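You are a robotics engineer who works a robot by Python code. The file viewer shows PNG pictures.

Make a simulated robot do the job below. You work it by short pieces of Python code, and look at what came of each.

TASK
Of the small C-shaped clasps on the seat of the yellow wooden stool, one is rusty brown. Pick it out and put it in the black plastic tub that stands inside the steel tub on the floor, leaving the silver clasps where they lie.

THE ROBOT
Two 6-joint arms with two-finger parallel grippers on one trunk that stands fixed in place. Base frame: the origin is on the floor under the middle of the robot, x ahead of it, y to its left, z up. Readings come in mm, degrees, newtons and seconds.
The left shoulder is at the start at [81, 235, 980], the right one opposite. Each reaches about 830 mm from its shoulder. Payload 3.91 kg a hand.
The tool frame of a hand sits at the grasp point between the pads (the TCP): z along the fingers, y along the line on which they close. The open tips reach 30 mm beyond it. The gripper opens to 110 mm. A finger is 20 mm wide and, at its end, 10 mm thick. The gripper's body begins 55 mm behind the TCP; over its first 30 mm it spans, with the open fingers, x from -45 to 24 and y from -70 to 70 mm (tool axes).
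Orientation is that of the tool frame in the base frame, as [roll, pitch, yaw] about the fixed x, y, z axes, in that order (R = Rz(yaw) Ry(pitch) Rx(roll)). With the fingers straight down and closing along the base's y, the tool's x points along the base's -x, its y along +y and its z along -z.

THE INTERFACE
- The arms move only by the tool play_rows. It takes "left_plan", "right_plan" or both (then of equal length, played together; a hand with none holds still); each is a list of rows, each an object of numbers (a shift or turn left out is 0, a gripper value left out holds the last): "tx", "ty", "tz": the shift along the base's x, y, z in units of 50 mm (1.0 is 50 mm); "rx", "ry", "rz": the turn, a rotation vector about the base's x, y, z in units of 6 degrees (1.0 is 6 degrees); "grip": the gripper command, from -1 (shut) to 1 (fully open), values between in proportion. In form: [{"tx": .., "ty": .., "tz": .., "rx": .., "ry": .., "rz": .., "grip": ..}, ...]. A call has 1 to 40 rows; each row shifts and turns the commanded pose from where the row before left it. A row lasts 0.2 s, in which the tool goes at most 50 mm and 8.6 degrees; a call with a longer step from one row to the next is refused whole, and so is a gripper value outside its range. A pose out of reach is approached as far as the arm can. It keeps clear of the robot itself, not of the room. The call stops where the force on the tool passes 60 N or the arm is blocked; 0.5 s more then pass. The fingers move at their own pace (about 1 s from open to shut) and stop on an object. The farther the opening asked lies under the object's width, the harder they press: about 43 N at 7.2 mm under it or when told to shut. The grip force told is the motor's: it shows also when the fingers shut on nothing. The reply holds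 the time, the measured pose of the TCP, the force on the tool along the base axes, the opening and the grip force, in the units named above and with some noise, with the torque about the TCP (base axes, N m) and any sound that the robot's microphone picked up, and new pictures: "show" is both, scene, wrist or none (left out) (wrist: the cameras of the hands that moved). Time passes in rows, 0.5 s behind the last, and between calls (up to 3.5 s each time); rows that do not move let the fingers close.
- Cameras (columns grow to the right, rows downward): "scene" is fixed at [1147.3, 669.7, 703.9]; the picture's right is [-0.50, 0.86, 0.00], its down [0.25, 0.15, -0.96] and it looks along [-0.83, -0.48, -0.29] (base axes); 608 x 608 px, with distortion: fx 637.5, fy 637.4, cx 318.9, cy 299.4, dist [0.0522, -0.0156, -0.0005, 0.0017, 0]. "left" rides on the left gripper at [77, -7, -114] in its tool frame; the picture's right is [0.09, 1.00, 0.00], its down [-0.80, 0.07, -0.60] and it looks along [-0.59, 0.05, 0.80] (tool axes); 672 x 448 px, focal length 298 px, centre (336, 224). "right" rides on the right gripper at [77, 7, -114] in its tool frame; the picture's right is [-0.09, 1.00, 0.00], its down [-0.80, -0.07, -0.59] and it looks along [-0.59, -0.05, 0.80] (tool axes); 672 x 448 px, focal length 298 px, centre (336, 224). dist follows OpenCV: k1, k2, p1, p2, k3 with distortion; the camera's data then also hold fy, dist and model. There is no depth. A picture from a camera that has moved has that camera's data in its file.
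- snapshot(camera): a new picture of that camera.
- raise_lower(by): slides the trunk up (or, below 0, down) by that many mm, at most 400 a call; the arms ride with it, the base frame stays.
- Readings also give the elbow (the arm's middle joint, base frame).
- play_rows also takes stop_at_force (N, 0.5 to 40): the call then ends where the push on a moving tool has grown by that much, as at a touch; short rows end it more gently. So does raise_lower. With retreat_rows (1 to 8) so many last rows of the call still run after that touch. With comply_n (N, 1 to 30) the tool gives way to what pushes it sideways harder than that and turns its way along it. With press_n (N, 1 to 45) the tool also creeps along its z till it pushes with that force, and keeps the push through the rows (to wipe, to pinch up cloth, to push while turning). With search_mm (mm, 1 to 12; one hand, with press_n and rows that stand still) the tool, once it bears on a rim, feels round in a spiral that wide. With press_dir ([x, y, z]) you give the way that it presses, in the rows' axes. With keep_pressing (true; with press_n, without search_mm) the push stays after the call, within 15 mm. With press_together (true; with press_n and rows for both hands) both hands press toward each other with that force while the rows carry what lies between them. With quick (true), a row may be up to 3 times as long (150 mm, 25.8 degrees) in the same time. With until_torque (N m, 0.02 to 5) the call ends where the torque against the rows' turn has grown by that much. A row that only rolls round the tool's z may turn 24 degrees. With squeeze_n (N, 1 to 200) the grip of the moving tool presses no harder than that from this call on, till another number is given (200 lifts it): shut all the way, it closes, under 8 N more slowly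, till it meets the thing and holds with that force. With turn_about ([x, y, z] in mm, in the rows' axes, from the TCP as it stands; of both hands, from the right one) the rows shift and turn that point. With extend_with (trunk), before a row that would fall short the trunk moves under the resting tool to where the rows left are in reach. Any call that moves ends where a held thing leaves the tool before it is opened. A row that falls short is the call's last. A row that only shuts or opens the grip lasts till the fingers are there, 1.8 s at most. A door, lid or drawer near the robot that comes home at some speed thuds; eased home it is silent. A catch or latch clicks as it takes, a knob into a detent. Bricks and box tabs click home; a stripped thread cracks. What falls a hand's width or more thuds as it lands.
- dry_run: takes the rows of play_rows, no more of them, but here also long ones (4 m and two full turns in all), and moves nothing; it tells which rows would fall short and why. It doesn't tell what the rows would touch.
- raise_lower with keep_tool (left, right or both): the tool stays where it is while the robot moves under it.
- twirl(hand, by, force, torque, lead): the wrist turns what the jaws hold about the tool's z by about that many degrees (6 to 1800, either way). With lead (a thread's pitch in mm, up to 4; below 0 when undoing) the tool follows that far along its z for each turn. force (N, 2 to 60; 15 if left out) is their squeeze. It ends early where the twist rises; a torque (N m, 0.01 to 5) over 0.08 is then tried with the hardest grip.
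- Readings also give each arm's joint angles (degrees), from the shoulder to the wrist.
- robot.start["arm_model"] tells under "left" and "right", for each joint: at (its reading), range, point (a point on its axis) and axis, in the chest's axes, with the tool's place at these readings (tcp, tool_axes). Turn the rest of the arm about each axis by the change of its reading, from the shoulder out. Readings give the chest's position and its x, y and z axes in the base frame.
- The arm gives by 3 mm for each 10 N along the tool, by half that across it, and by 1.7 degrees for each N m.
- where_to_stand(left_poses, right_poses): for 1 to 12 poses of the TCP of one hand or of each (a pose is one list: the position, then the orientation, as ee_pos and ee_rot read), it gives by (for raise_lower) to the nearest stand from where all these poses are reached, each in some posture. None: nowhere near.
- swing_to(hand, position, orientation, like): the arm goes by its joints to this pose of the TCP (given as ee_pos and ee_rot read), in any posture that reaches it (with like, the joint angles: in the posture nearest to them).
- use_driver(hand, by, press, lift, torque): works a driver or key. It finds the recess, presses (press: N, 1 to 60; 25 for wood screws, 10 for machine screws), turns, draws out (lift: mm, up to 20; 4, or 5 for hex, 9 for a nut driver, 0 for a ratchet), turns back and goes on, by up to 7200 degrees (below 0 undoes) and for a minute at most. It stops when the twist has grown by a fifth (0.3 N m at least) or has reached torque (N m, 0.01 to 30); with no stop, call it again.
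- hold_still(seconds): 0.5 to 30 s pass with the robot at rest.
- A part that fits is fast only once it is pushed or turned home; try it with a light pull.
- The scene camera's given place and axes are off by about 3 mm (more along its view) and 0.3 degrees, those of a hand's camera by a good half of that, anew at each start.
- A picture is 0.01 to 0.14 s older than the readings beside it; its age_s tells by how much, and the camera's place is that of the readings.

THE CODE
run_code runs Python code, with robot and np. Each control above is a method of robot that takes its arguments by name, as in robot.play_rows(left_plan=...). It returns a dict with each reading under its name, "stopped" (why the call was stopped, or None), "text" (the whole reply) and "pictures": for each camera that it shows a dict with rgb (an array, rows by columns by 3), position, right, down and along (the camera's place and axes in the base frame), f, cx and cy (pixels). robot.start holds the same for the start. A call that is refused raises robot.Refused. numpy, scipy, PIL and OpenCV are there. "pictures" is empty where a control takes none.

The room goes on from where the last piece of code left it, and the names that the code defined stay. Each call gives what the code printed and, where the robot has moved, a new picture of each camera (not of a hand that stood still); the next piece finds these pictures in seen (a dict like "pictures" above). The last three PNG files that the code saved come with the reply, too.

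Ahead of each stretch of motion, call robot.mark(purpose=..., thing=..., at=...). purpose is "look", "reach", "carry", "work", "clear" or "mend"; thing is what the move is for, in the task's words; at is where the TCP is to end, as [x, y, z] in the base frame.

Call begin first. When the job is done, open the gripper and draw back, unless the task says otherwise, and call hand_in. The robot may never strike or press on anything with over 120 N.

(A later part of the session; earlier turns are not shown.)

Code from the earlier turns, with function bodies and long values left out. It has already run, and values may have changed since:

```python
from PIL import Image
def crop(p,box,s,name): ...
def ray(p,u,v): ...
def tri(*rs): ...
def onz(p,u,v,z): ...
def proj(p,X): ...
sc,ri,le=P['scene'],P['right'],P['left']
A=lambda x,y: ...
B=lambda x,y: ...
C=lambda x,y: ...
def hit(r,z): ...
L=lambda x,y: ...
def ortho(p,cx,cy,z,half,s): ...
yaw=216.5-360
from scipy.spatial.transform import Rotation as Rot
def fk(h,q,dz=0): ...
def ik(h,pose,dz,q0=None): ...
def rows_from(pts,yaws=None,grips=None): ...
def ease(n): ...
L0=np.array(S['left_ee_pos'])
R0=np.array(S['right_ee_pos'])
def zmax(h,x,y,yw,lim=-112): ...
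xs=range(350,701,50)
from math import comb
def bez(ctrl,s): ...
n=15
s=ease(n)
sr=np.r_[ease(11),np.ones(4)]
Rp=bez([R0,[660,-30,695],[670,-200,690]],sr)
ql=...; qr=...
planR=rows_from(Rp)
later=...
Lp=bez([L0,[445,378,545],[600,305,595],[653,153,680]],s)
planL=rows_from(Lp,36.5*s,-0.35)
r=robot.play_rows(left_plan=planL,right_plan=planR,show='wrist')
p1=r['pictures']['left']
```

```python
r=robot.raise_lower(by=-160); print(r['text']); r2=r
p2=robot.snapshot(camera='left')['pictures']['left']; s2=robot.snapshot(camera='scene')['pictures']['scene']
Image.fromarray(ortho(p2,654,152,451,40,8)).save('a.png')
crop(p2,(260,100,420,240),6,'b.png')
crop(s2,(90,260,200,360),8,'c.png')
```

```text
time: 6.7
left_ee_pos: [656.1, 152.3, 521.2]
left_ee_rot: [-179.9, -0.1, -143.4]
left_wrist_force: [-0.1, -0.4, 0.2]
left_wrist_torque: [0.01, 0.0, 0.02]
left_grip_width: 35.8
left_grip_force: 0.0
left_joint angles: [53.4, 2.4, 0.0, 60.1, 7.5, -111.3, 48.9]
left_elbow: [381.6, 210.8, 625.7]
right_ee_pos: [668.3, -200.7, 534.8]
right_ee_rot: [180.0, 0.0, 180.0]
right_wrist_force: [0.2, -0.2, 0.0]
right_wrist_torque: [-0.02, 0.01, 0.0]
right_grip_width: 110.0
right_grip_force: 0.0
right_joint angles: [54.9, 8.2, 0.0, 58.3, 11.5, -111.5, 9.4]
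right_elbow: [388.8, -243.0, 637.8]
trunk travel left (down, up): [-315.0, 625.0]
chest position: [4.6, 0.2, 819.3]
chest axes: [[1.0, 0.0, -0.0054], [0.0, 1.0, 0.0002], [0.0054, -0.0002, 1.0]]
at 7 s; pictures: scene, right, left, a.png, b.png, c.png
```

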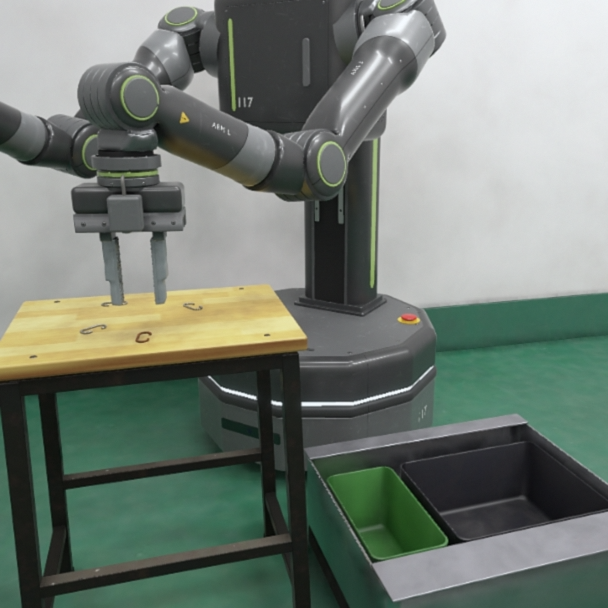

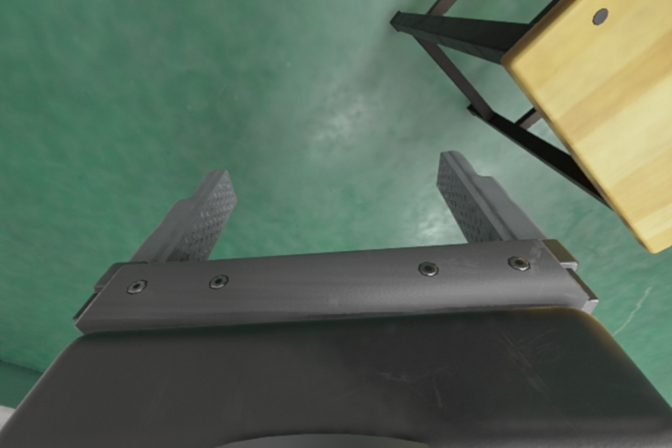

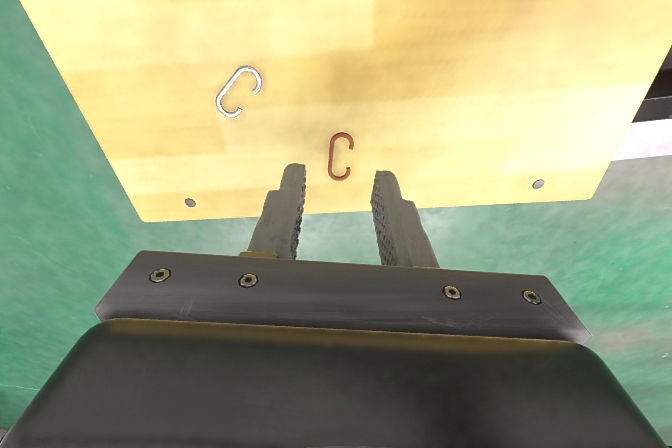

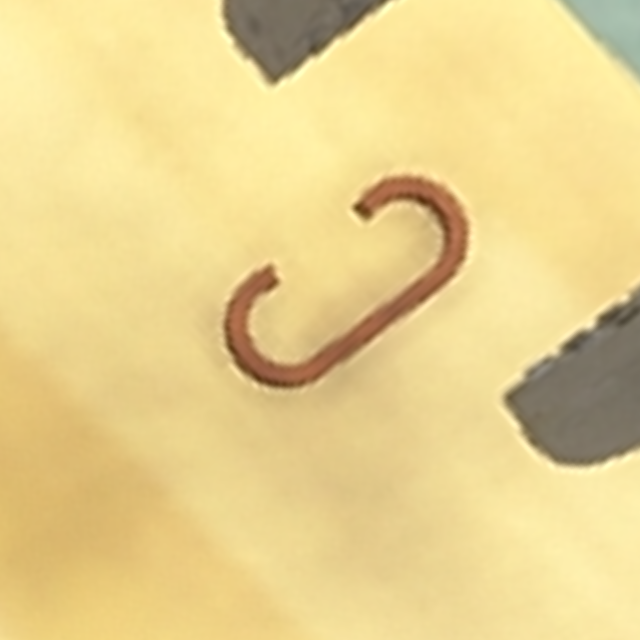

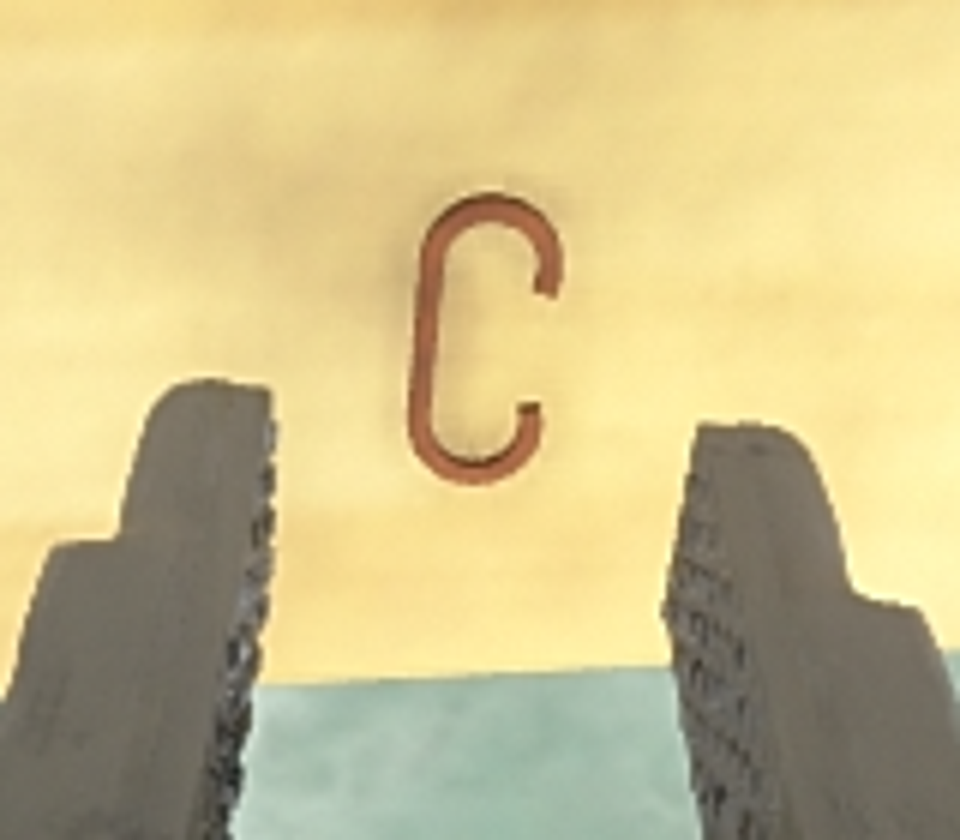

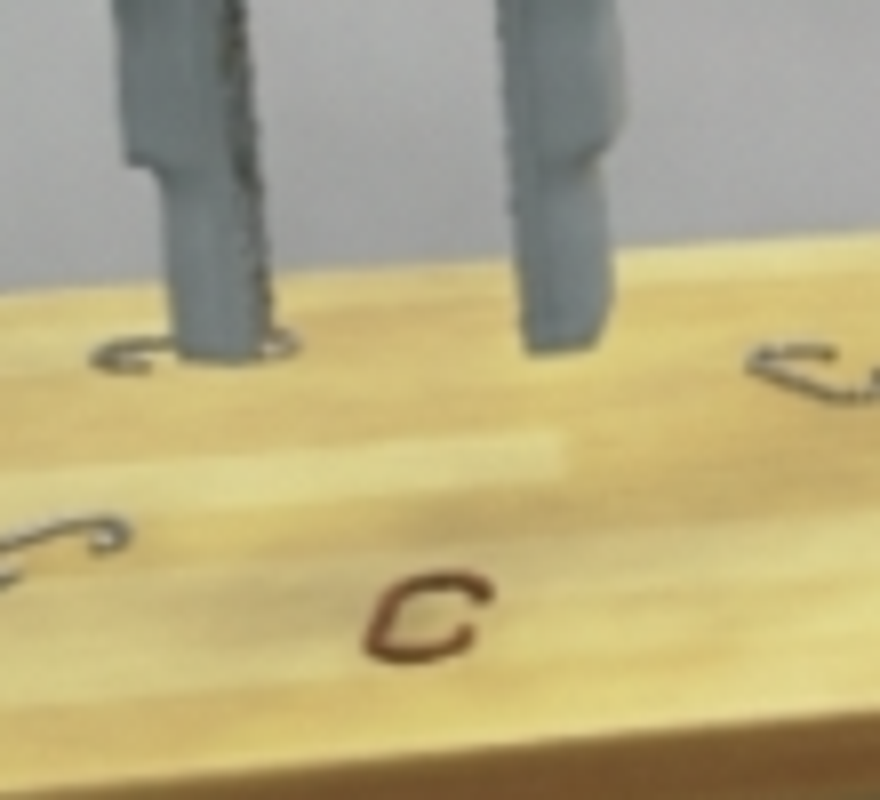

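```python
tcp=np.array(r2['left_ee_pos']);Rt=Rot.from_euler('xyz',r2['left_ee_rot'],degrees=True).as_matrix()
D=lambda x,y:ray(p2,260+x/6-.5,100+y/6-.5)
E=lambda x,y:ray(s2,90+x/8-.5,260+y/8-.5)
tool=lambda X:Rt.T@(X-tcp)
print('cam',tool(p2['position']))
for q in [(272,388),(698,425),(663,610)]: print('tip',tool(hit(D(*q),tcp[2]-30)))
for q in [(492,207),(472,474),(545,296),(529,404),(425,340)]: print('clasp',tool(hit(D(*q),451.2)))
print('scene tips',tool(tri(D(663,610),E(527,354))[0]), tri(D(663,610),E(527,354))[1])
print('scene clasp',tool(tri(D(482,345),E(428,617))[0]), tri(D(482,345),E(428,617))[1])
for y in (-17.9,17.9): print((proj(s2,tcp+Rt@[-10,y,30])-[90,260]+.5)*8)
print((proj(s2,[657.4,156.7,451.2])-[90,260]+.5)*8)
```

```text
cam [  77.7   -7.1 -115. ]
tip [  8.5 -17.1  30. ]
tip [ 8.2 20.6 30. ]
tip [-11.3  20.5  29.9]
clasp [12.   2.5 70. ]
clasp [-19.3   3.3  70. ]
clasp [ 2.7  9.2 70. ]
clasp [-10.    8.9  70. ]
clasp [-3.4 -3.3 70. ]
scene tips [-10.1  19.3  27.9] [0.8, 0.8]
scene clasp [-3.1  2.1 68.7] [0.9, 0.9]
[[256.3 375.8]]
[[523.1 367.5]]
[[440.7 626.7]]
at 7 s; pictures: none, as the robot has not moved
```

```python
robot.mark(purpose="reach",thing="rusty brown clasp",at=[657.2,154.2,480.3])
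s=ease(5)
r=robot.play_rows(left_plan=rows_from(np.outer(s,[1.1,1.9,-37.5])))
print(r['left_ee_pos'],r['left_wrist_force'],r['stopped'])
if r['left_wrist_force'][2]<2.5:
    r=robot.play_rows(left_plan=[dict(tz=-0.7/50)]*10,stop_at_force=2.5,show='both')
print(r['text']); r3=r
p3=robot.snapshot(camera='left')['pictures']['left']; s3=robot.snapshot(camera='scene')['pictures']['scene']
crop(p3,(260,120,420,260),6,'b.png')
crop(s3,(90,280,200,380),8,'c.png')
```

```text
[655.4, 155.5, 483.8] [-0.2, -0.1, -0.4] None
time: 10.1
left_ee_pos: [656.2, 152.9, 479.2]
left_ee_rot: [-179.9, -0.1, -143.4]
left_wrist_force: [0.3, 0.1, -0.1]
left_wrist_torque: [0.04, -0.01, -0.02]
left_grip_width: 35.8
left_grip_force: 0.1
left_joint angles: [51.3, 1.7, 0.0, 56.0, 6.5, -105.2, 48.1]
left_elbow: [374.8, 207.8, 615.4]
right_ee_pos: [667.6, -201.5, 533.3]
right_ee_rot: [180.0, 0.0, 180.0]
right_wrist_force: [-0.4, -0.3, 0.2]
right_wrist_torque: [0.02, 0.01, 0.0]
right_grip_width: 110.0
right_grip_force: 0.0
right_joint angles: [54.9, 8.2, 0.0, 58.2, 11.5, -111.4, 9.4]
right_elbow: [391.7, -244.3, 638.8]
left joints allow a turn about the tool's z of: [220.0, -120.0]
trunk travel left (down, up): [-315.0, 625.0]
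chest position: [4.7, 0.1, 819.2]
chest axes: [[1.0, 0.0, -0.0055], [0.0, 1.0, 0.0002], [0.0055, -0.0002, 1.0]]
stopped in row 8 (left hand): the force on the tool changed by as much as was asked; the commanded pose now lies on the row's line, as far along as the tool got
at 10 s; pictures: scene, left, b.png, c.png
```

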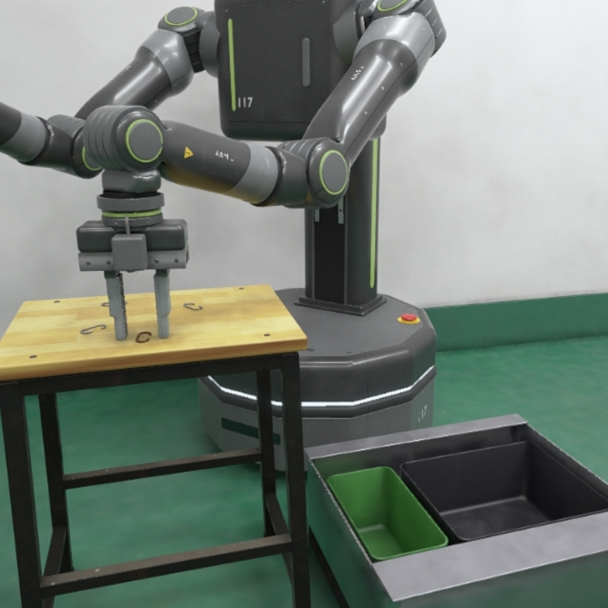

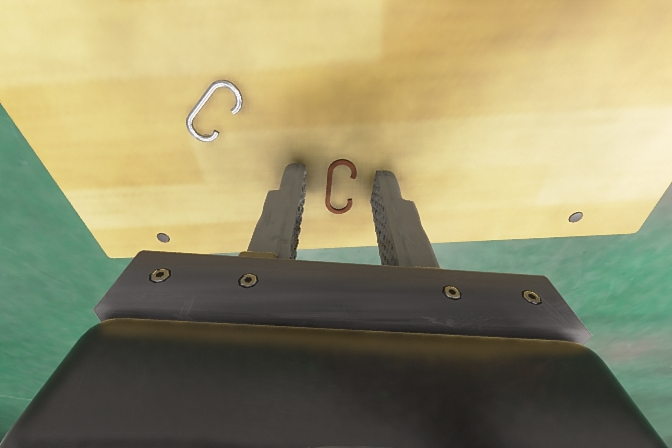

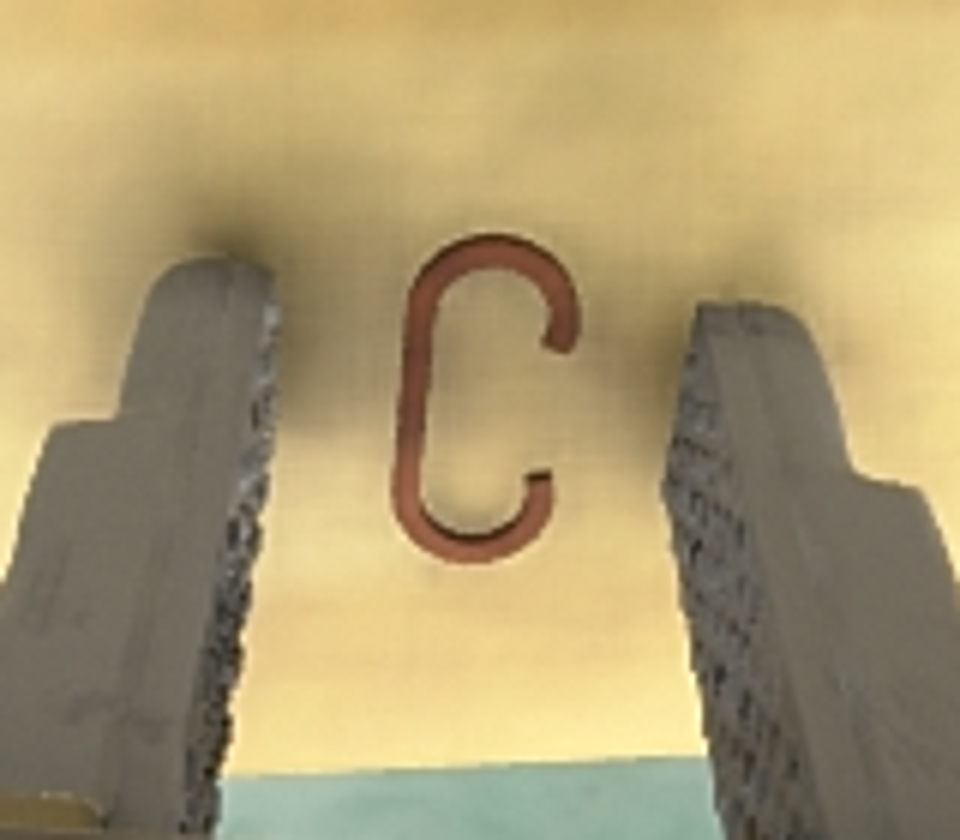

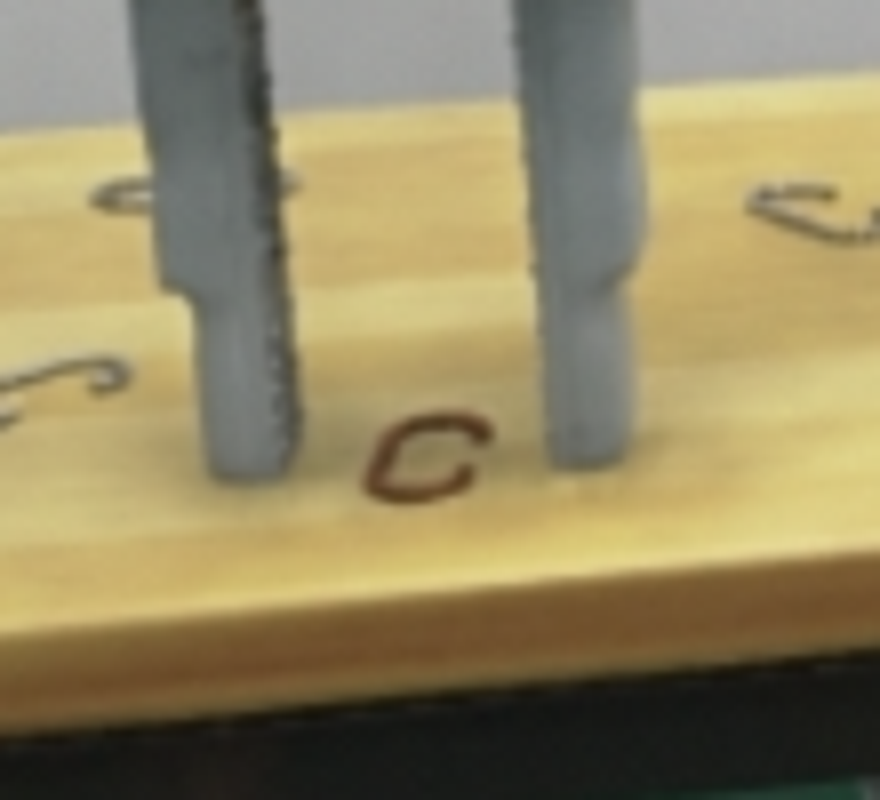

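```python
r=robot.play_rows(left_plan=[dict(tz=-0.3/50,grip=-1)]+[dict(grip=-1)]*2,squeeze_n=14,show='both')
print(r['text']); r4=r
p4=robot.snapshot(camera='left')['pictures']['left']; s4=robot.snapshot(camera='scene')['pictures']['scene']
crop(p4,(260,120,420,260),6,'b.png')
crop(s4,(90,280,200,380),8,'c.png')
```

```text
time: 12.4
left_ee_pos: [656.4, 153.1, 479.2]
left_ee_rot: [-180.0, 0.2, -143.7]
left_wrist_force: [-0.5, -0.5, 2.2]
left_mean force: [0.23, -0.33, 2.52]
left_wrist_torque: [-0.06, 0.02, -0.02]
left_grip_width: 13.3
left_grip_force: 11.6
left_joint angles: [51.3, 1.7, 0.0, 56.1, 6.3, -105.1, 47.9]
left_elbow: [370.6, 207.3, 616.2]
right_ee_pos: [667.5, -201.5, 533.3]
right_ee_rot: [180.0, 0.0, 180.0]
right_wrist_force: [0.2, 0.0, -0.1]
right_mean force: [0.06, -0.01, -0.22]
right_wrist_torque: [0.01, 0.0, 0.0]
right_grip_width: 110.0
right_grip_force: 0.0
right_joint angles: [54.9, 8.2, 0.0, 58.2, 11.5, -111.3, 9.4]
right_elbow: [391.7, -244.3, 638.8]
left joints allow a turn about the tool's z of: [220.0, -120.0]
trunk travel left (down, up): [-315.0, 625.0]
chest position: [4.4, 0.1, 819.2]
chest axes: [[1.0, 0.0, -0.0051], [0.0, 1.0, 0.0003], [0.0051, -0.0003, 1.0]]
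at 12 s; pictures: scene, left, b.png, c.png
```

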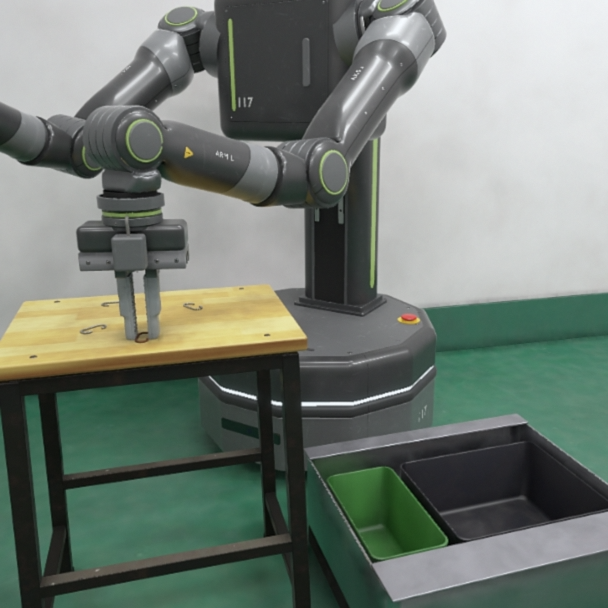

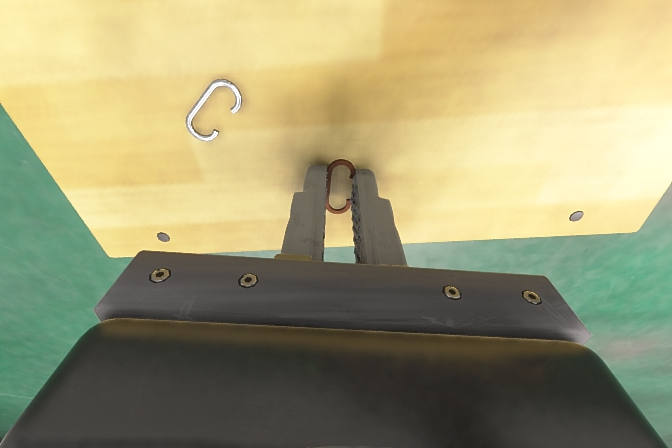

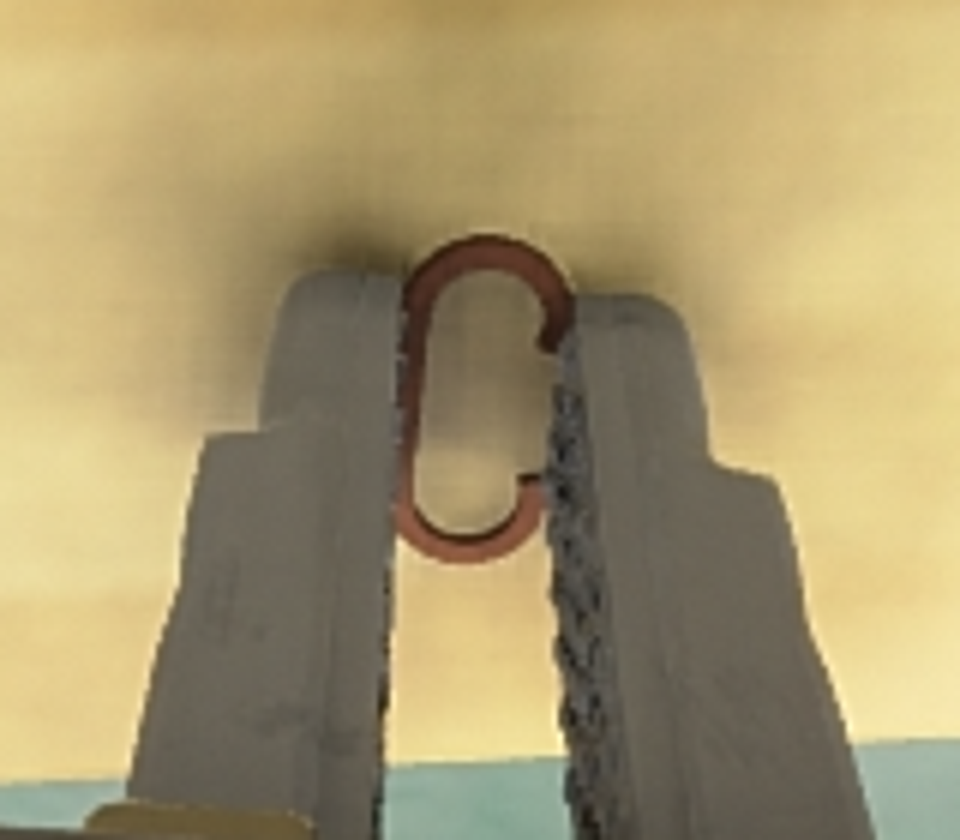

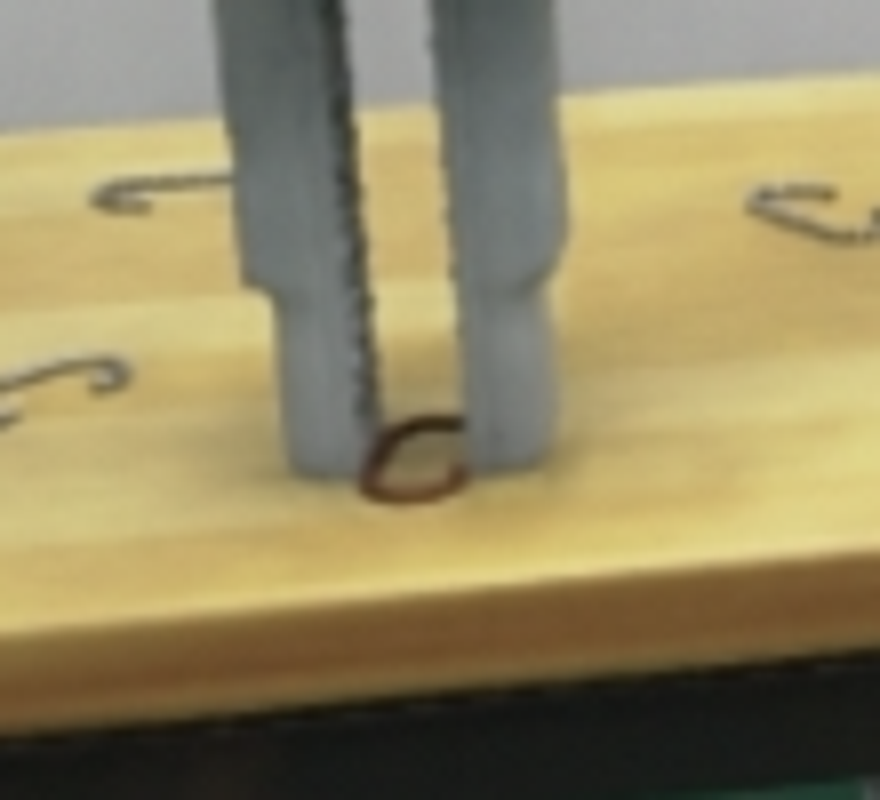

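```python
from scipy.interpolate import CubicSpline, PchipInterpolator
G=np.array([656.4,153.3,479.0])
W=np.array([G,G+[0,1,14],G+[-1,18,32],[645,250,516],[600,365,512],[510,450,478],[400,482,410],[310,484,325],[281,483,235]])
d=np.r_[0,np.cumsum(np.linalg.norm(np.diff(W,axis=0),axis=1))]
n=26;s=ease(n)
Cp=PchipInterpolator(d/d[-1],W)(s); yw=11.5*np.clip((s-.05)/.95,0,1)
q=r4['left_joint angles']
for i in range(n+1):
    q,e,el=ik('left',np.r_[Cp[i],180,0,216.5+yw[i]],-160,q);print(Cp[i],q,el)
planC=rows_from(Cp,yw)
print(np.linalg.norm(np.diff(Cp,axis=0),axis=1).max())
print(robot.dry_run(left_plan=planC+[dict(tz=-150/50)])['text'])
Image.fromarray(ortho(p1,300,480,155,200,2)).save('a.png')
```

```text
[656.4 153.3 479. ] [  52.     1.8    0.    53.8    6.6 -103.9   48. ] [375.4 208.  618.6]
[656.4 153.4 482.4] [  52.1    1.8    0.    54.2    6.7 -104.4   48. ] [375.9 208.2 619.3]
[656.4 154.1 491.4] [  52.4    2.     0.    55.3    6.9 -105.9   48.2] [377.4 209.1 621.2]
[656.1 160.9 504.4] [  52.7    3.     0.    57.2    7.7 -108.1   48. ] [379.3 214.2 623.3]
[654.9 177.2 511.9] [  52.3    4.8    0.    59.1    8.9 -109.7   47.3] [379.5 225.7 622.7]
[652.6 199.8 514.3] [  51.3    7.2    0.    60.9   10.5 -110.7   46.4] [377.5 241.4 620.1]
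[648.6 229.  515.7] [  50.    10.4    0.    62.8   12.7 -111.6   45.3] [373.8 262.1 616.9]
[642.8 260.1 516. ] [  48.4   13.8    0.    64.7   15.2 -112.3   44.3] [368.2 284.7 613.8]
[633.2 293.7 515.4] [  46.3   17.7    0.    67.1   18.1 -112.9   43.3] [359.1 310.  609.9]
[619.2 328.8 514.1] [  43.6   21.9    0.    69.9   21.6 -113.5   42.7] [345.9 337.6 605.5]
[601.8 362.1 512.2] [  40.5   26.2    0.    72.9   25.5 -113.8   42.4] [329.  365.4 601.7]
[579.1 393.5 506.9] [  36.4   30.6    0.    76.4   29.9 -113.5   42.7] [306.1 393.5 596.8]
[549.5 423.4 495.6] [  30.9   35.2    0.    80.5   34.7 -112.2   43.4] [274.5 422.4 591.2]
[517.2 446.4 481.3] [  24.8   39.3    0.    84.6   39.3 -109.9   44.7] [238.9 447.3 587. ]
[484.3 461.1 465. ] [  18.5   42.6    0.    88.8   43.  -107.    46.5] [202.4 466.2 584.2]
[449.5 473.1 444.4] [  11.6   45.3    0.    92.3   46.  -102.8   47.9] [163.4 481.5 583.6]
[415.8 480.5 421.6] [  4.9  47.    0.   95.   47.5 -98.1  48.9] [126.6 490.6 583.9]
[385.  482.5 398.8] [ -1.   47.5   0.   97.2  47.6 -93.8  49.7] [ 94.6 493.2 582.7]
[354.8 483.3 375.3] [ -6.5  47.2   0.   98.5  46.9 -89.5  49.9] [ 64.7 492.  581.5]
[329.1 483.8 351.3] [-10.8  46.    0.   98.4  45.5 -85.4  49.2] [ 40.8 486.5 578.4]
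[311.3 484.  327.4] [-13.3  44.    0.   96.8  43.5 -82.   47.8] [ 25.9 477.4 571.9]
[300.  483.9 304. ] [-14.4  41.7   0.   94.1  41.5 -79.1  46. ] [ 18.2 466.5 563.3]
[291.6 483.7 281.9] [-14.8  39.4   0.   90.9  39.7 -76.4  44.1] [ 14.4 455.7 554.9]
[286.  483.5 262.7] [-14.7  37.4   0.   87.7  38.3 -74.   42.4] [ 13.8 446.4 547.5]
[282.9 483.2 247.8] [-14.3  36.    0.   85.   37.3 -72.1  41. ] [ 15.  439.3 541.9]
[281.4 483.1 238.3] [-13.9  35.1   0.   83.1  36.7 -70.9  40.2] [ 16.7 434.8 538.3]
[281. 483. 235.] [-13.8  34.7   0.   82.4  36.5 -70.5  39.9] [ 17.4 433.3 537. ]
43.570449407821854
every row is in reach
at 12 s; pictures: scene, a.png
```

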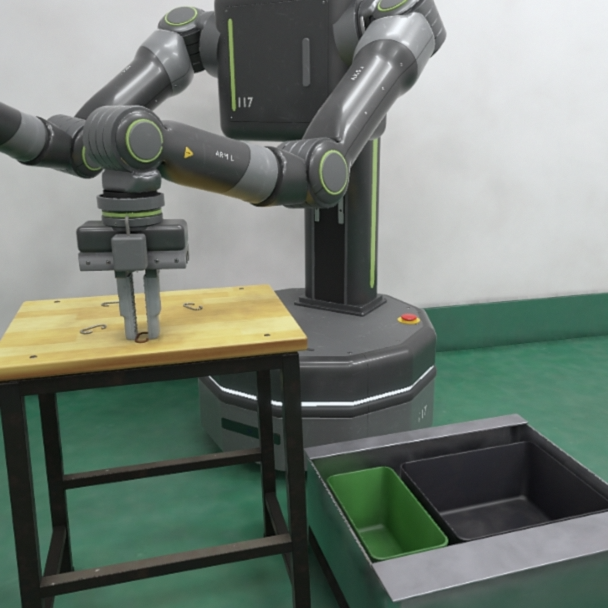

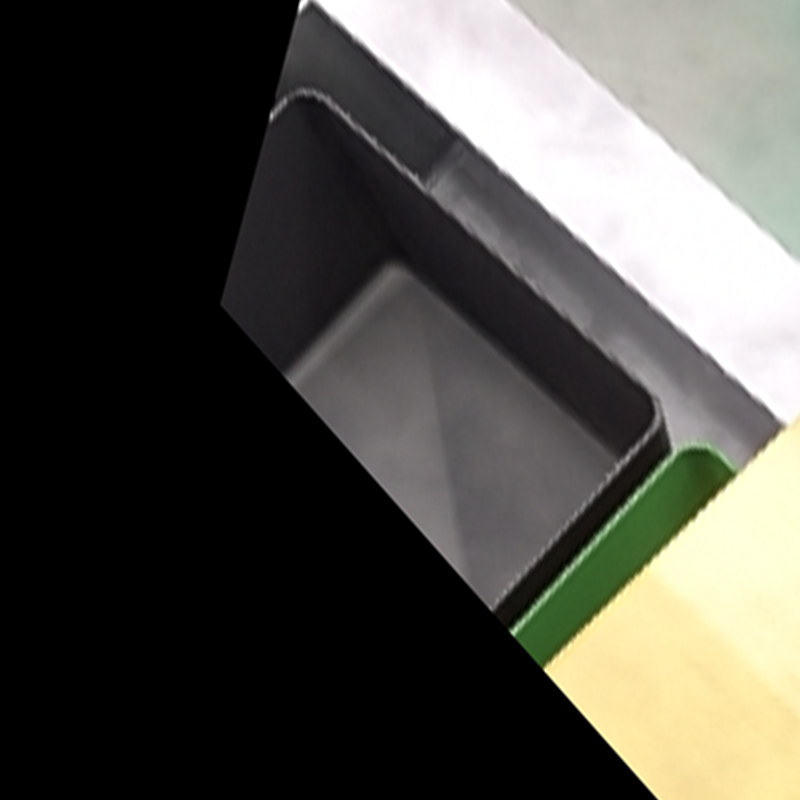

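```python
robot.mark(purpose="carry",thing="rusty brown clasp",at=[281,483,235])
r=robot.play_rows(left_plan=planC,show='both'); print(r['text']); r5=r
p5=r['pictures']['left']; s5=r['pictures']['scene']
crop(p5,(0,0,672,300),2,'b.png')
crop(s5,(290,340,608,608),3,'c.png')
```

```text
time: 18.5
left_ee_pos: [279.8, 484.3, 235.5]
left_ee_rot: [179.7, 0.0, -131.9]
left_wrist_force: [0.2, -0.6, -0.1]
left_wrist_torque: [0.01, -0.01, -0.04]
left_grip_width: 13.3
left_grip_force: 12.0
left_joint angles: [-14.1, 35.0, 0.0, 82.9, 36.4, -70.6, 40.3]
left_elbow: [17.0, 436.2, 537.6]
right_ee_pos: [667.5, -201.1, 533.5]
right_ee_rot: [-179.9, 0.0, 180.0]
right_wrist_force: [-1.0, 0.9, -0.6]
right_wrist_torque: [0.04, 0.0, -0.01]
right_grip_width: 110.0
right_grip_force: 0.1
right_joint angles: [55.0, 8.2, 0.0, 57.6, 11.5, -111.0, 9.3]
right_elbow: [390.3, -243.3, 639.2]
left joints allow a turn about the tool's z of: [210.0, -130.0]
trunk travel left (down, up): [-315.0, 625.0]
chest position: [3.4, 0.8, 819.6]
chest axes: [[1.0, 0.0, -0.0035], [0.0, 1.0, -0.0013], [0.0035, 0.0013, 1.0]]
at 19 s; pictures: scene, left, b.png, c.png
```

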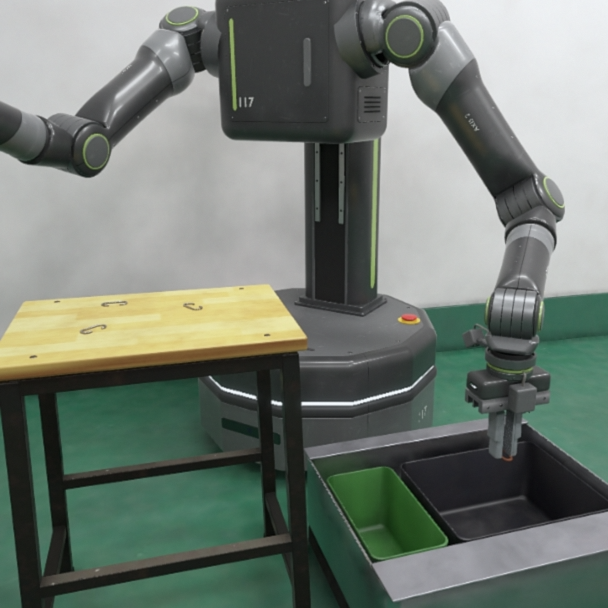

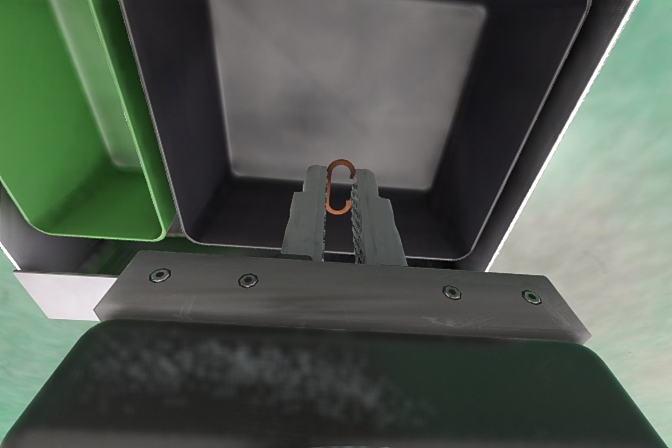

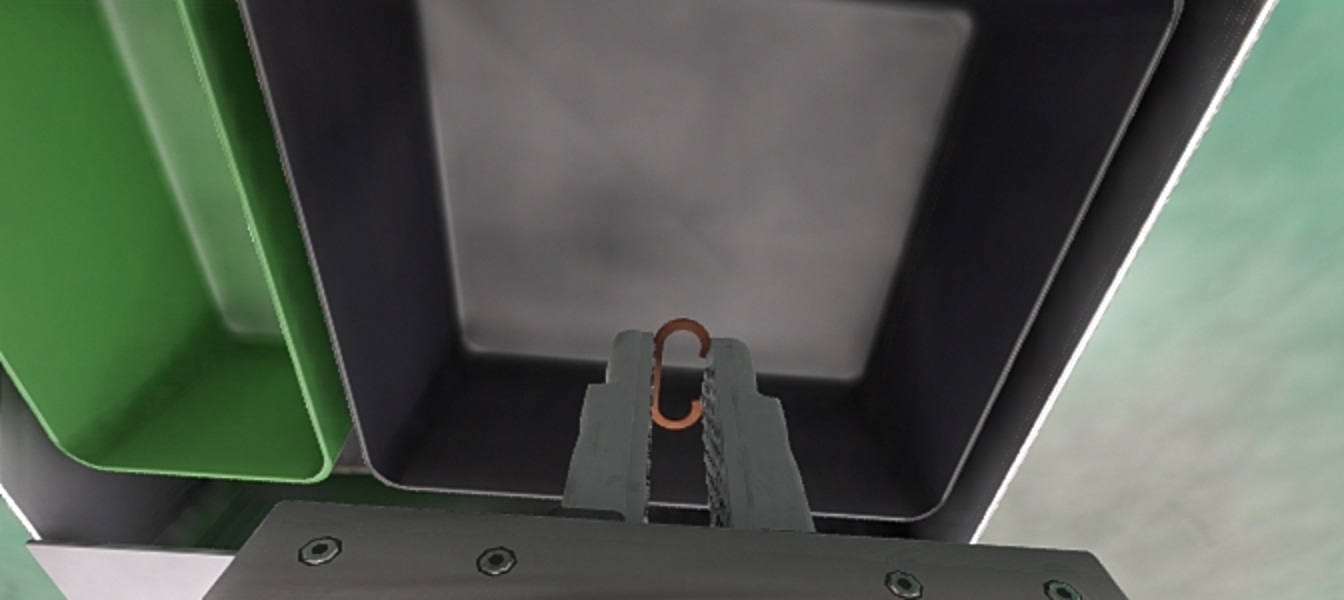

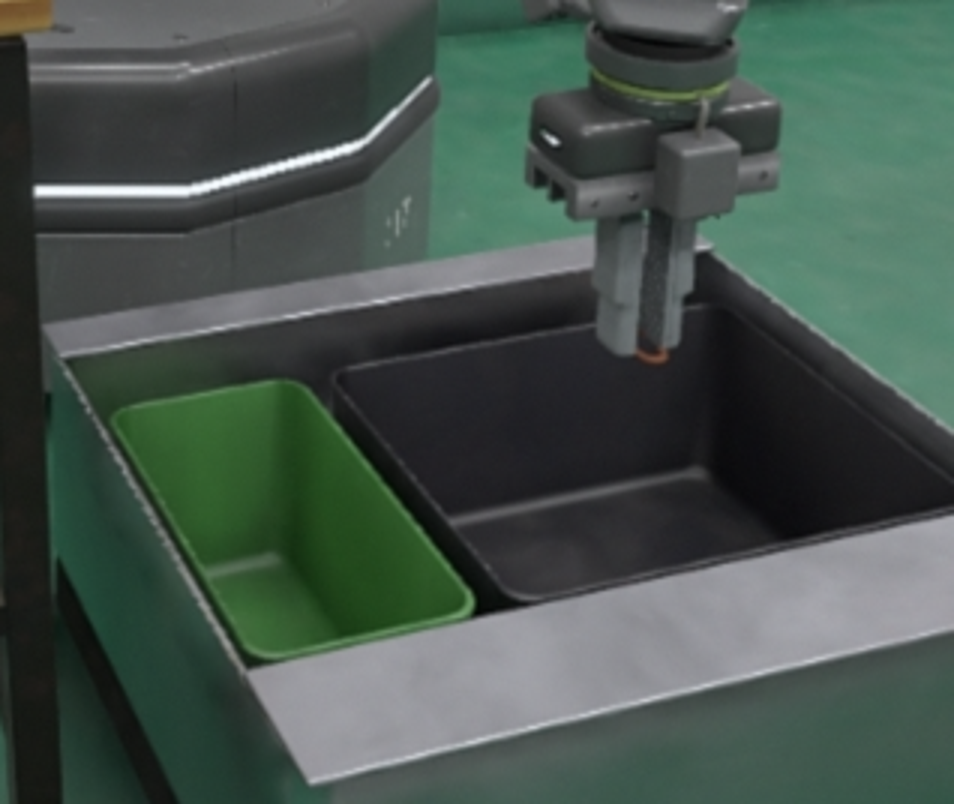

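```python
F=lambda x,y:ray(p5,x/2-.5,y/2-.5)
print(tri(F(968,14),C(700,292)))
print(tri(F(468,349),L(530,230)))
u=proj(p1,[300+(396-400)/2,480-(263-400)/2,155])[0]
print(tri(F(863,379),ray(p1,*u)))
print('rim',hit(F(380,480),155),hit(F(930,515),155),hit(F(1180,5),155))
print(robot.dry_run(left_plan=[dict(tz=-145/50)]+[dict(tz=-5/50)]*4)['text'])
```

```text
(array([141. , 492.2,  58.1]), [1.7, 1.7])
(array([412.1, 475. ,  56.8]), [0.3, 0.3])
(array([248.3, 624.7,  49.1]), [1.7, 1.7])
rim [429.3 476.1 155. ] [250.3 636.2 155. ] [125.4 501.4 155. ]
every row is in reach
at 19 s; pictures: scene
```

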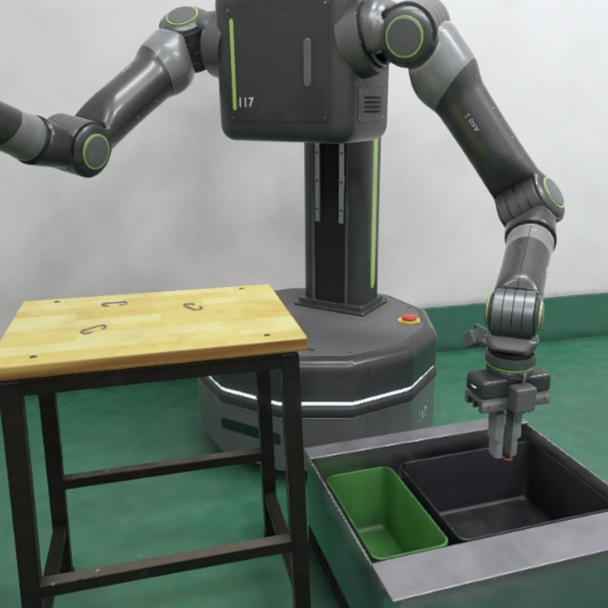

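```python
robot.mark(purpose="carry",thing="rusty brown clasp",at=[280,484,85])
r=robot.play_rows(left_plan=rows_from(np.outer(ease(8),[0,0,-142])))
print(r['left_ee_pos'],r['left_wrist_force'],r['stopped'])
if r['stopped'] is None and r['left_wrist_force'][2]<2.5:
    r=robot.play_rows(left_plan=[dict(tz=-1.5/50)]*14,stop_at_force=2.5,show='both')
print(r['text']); r6=r
p6=robot.snapshot(camera='left')['pictures']['left']
crop(p6,(260,120,420,260),6,'b.png')
```

```text
[279.3, 482.8, 93.8] [0.3, -1.4, 0.6] None
time: 22.8
left_ee_pos: [281.0, 484.2, 82.7]
left_ee_rot: [179.8, 0.0, -131.9]
left_wrist_force: [-0.4, 0.1, 1.3]
left_wrist_torque: [-0.04, -0.01, -0.02]
left_grip_width: 13.3
left_grip_force: 11.7
left_joint angles: [5.9, 24.2, 0.0, 27.6, 38.7, -40.6, 15.7]
left_elbow: [136.4, 375.7, 503.5]
right_ee_pos: [667.4, -201.3, 533.4]
right_ee_rot: [-179.9, 0.0, 180.0]
right_wrist_force: [0.3, 0.6, -0.1]
right_wrist_torque: [0.01, 0.0, -0.01]
right_grip_width: 110.0
right_grip_force: 0.1
right_joint angles: [55.0, 8.2, 0.0, 57.7, 11.5, -111.1, 9.3]
right_elbow: [390.3, -243.3, 639.2]
left joints allow a turn about the tool's z of: [180.0, -150.0]
trunk travel left (down, up): [-315.0, 625.0]
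chest position: [3.6, 0.5, 819.6]
chest axes: [[1.0, -0.0001, -0.0038], [0.0001, 1.0, -0.0009], [0.0038, 0.0009, 1.0]]
stopped in row 9 (left hand): the force on the tool changed by as much as was asked; the commanded pose now lies on the row's line, as far along as the tool got
at 23 s; pictures: scene, left, b.png
```

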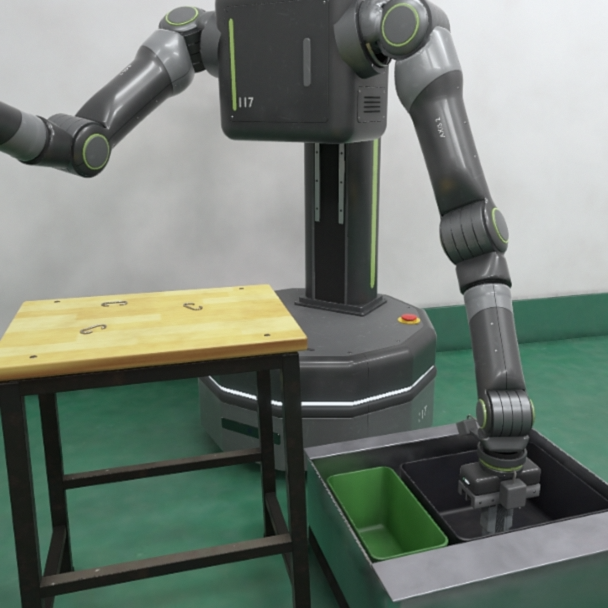

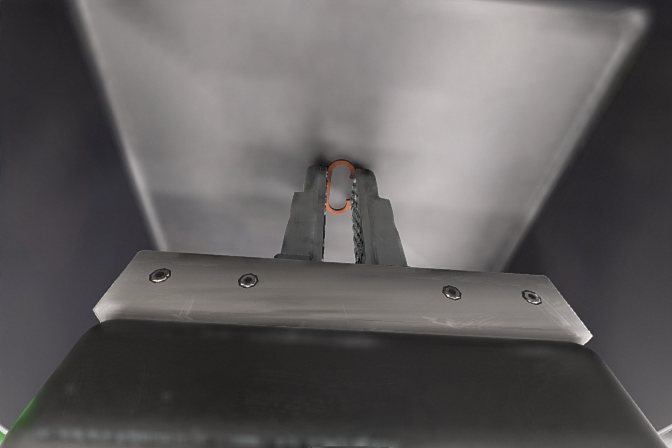

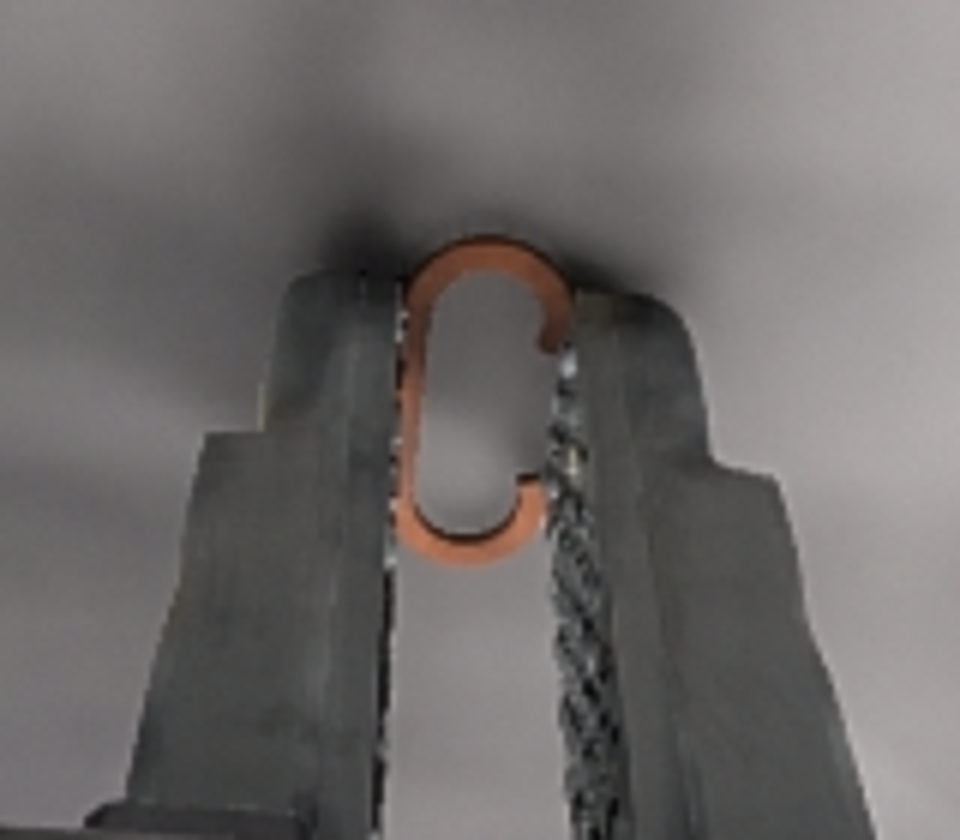

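```python
robot.mark(purpose="clear",thing="rusty brown clasp",at=[281,484,310])
up=rows_from(np.outer(ease(9),[0,0,227]))
for i,x in enumerate(up): x['grip']=-0.35 if i<4 else 1.0
r=robot.play_rows(left_plan=[dict(grip=-0.35)]+up,show='both'); print(r['text'])
p7=robot.snapshot(camera='left')['pictures']['left']; s7=robot.snapshot(camera='scene')['pictures']['scene']
crop(p7,(150,0,550,260),3,'b.png')
Image.fromarray(np.vstack([sc['rgb'][270:608],s7['rgb'][270:608]]).astype(np.uint8)).resize((1216,1352),Image.BICUBIC).save('c.png')
```

```text
time: 25.9
left_ee_pos: [281.6, 483.9, 312.6]
left_ee_rot: [180.0, -0.1, -131.8]
left_wrist_force: [0.8, -1.4, -0.1]
left_wrist_torque: [0.0, 0.0, 0.01]
left_grip_width: 109.9
left_grip_force: 0.0
left_joint angles: [-18.1, 43.9, 0.0, 97.8, 43.2, -77.9, 49.0]
left_elbow: [-2.8, 474.3, 576.1]
right_ee_pos: [667.5, -201.1, 533.5]
right_ee_rot: [-179.9, 0.0, 180.0]
right_wrist_force: [0.3, -0.4, 0.7]
right_wrist_torque: [-0.02, 0.03, -0.01]
right_grip_width: 110.0
right_grip_force: 0.0
right_joint angles: [55.0, 8.2, 0.0, 57.6, 11.5, -111.0, 9.3]
right_elbow: [390.3, -243.3, 639.2]
left joints allow a turn about the tool's z of: [220.0, -120.0]
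trunk travel left (down, up): [-315.0, 625.0]
chest position: [3.3, 0.9, 819.6]
chest axes: [[1.0, 0.0, -0.0035], [0.0, 1.0, -0.0014], [0.0035, 0.0014, 1.0]]
at 26 s; pictures: scene, left, b.png, c.png
```

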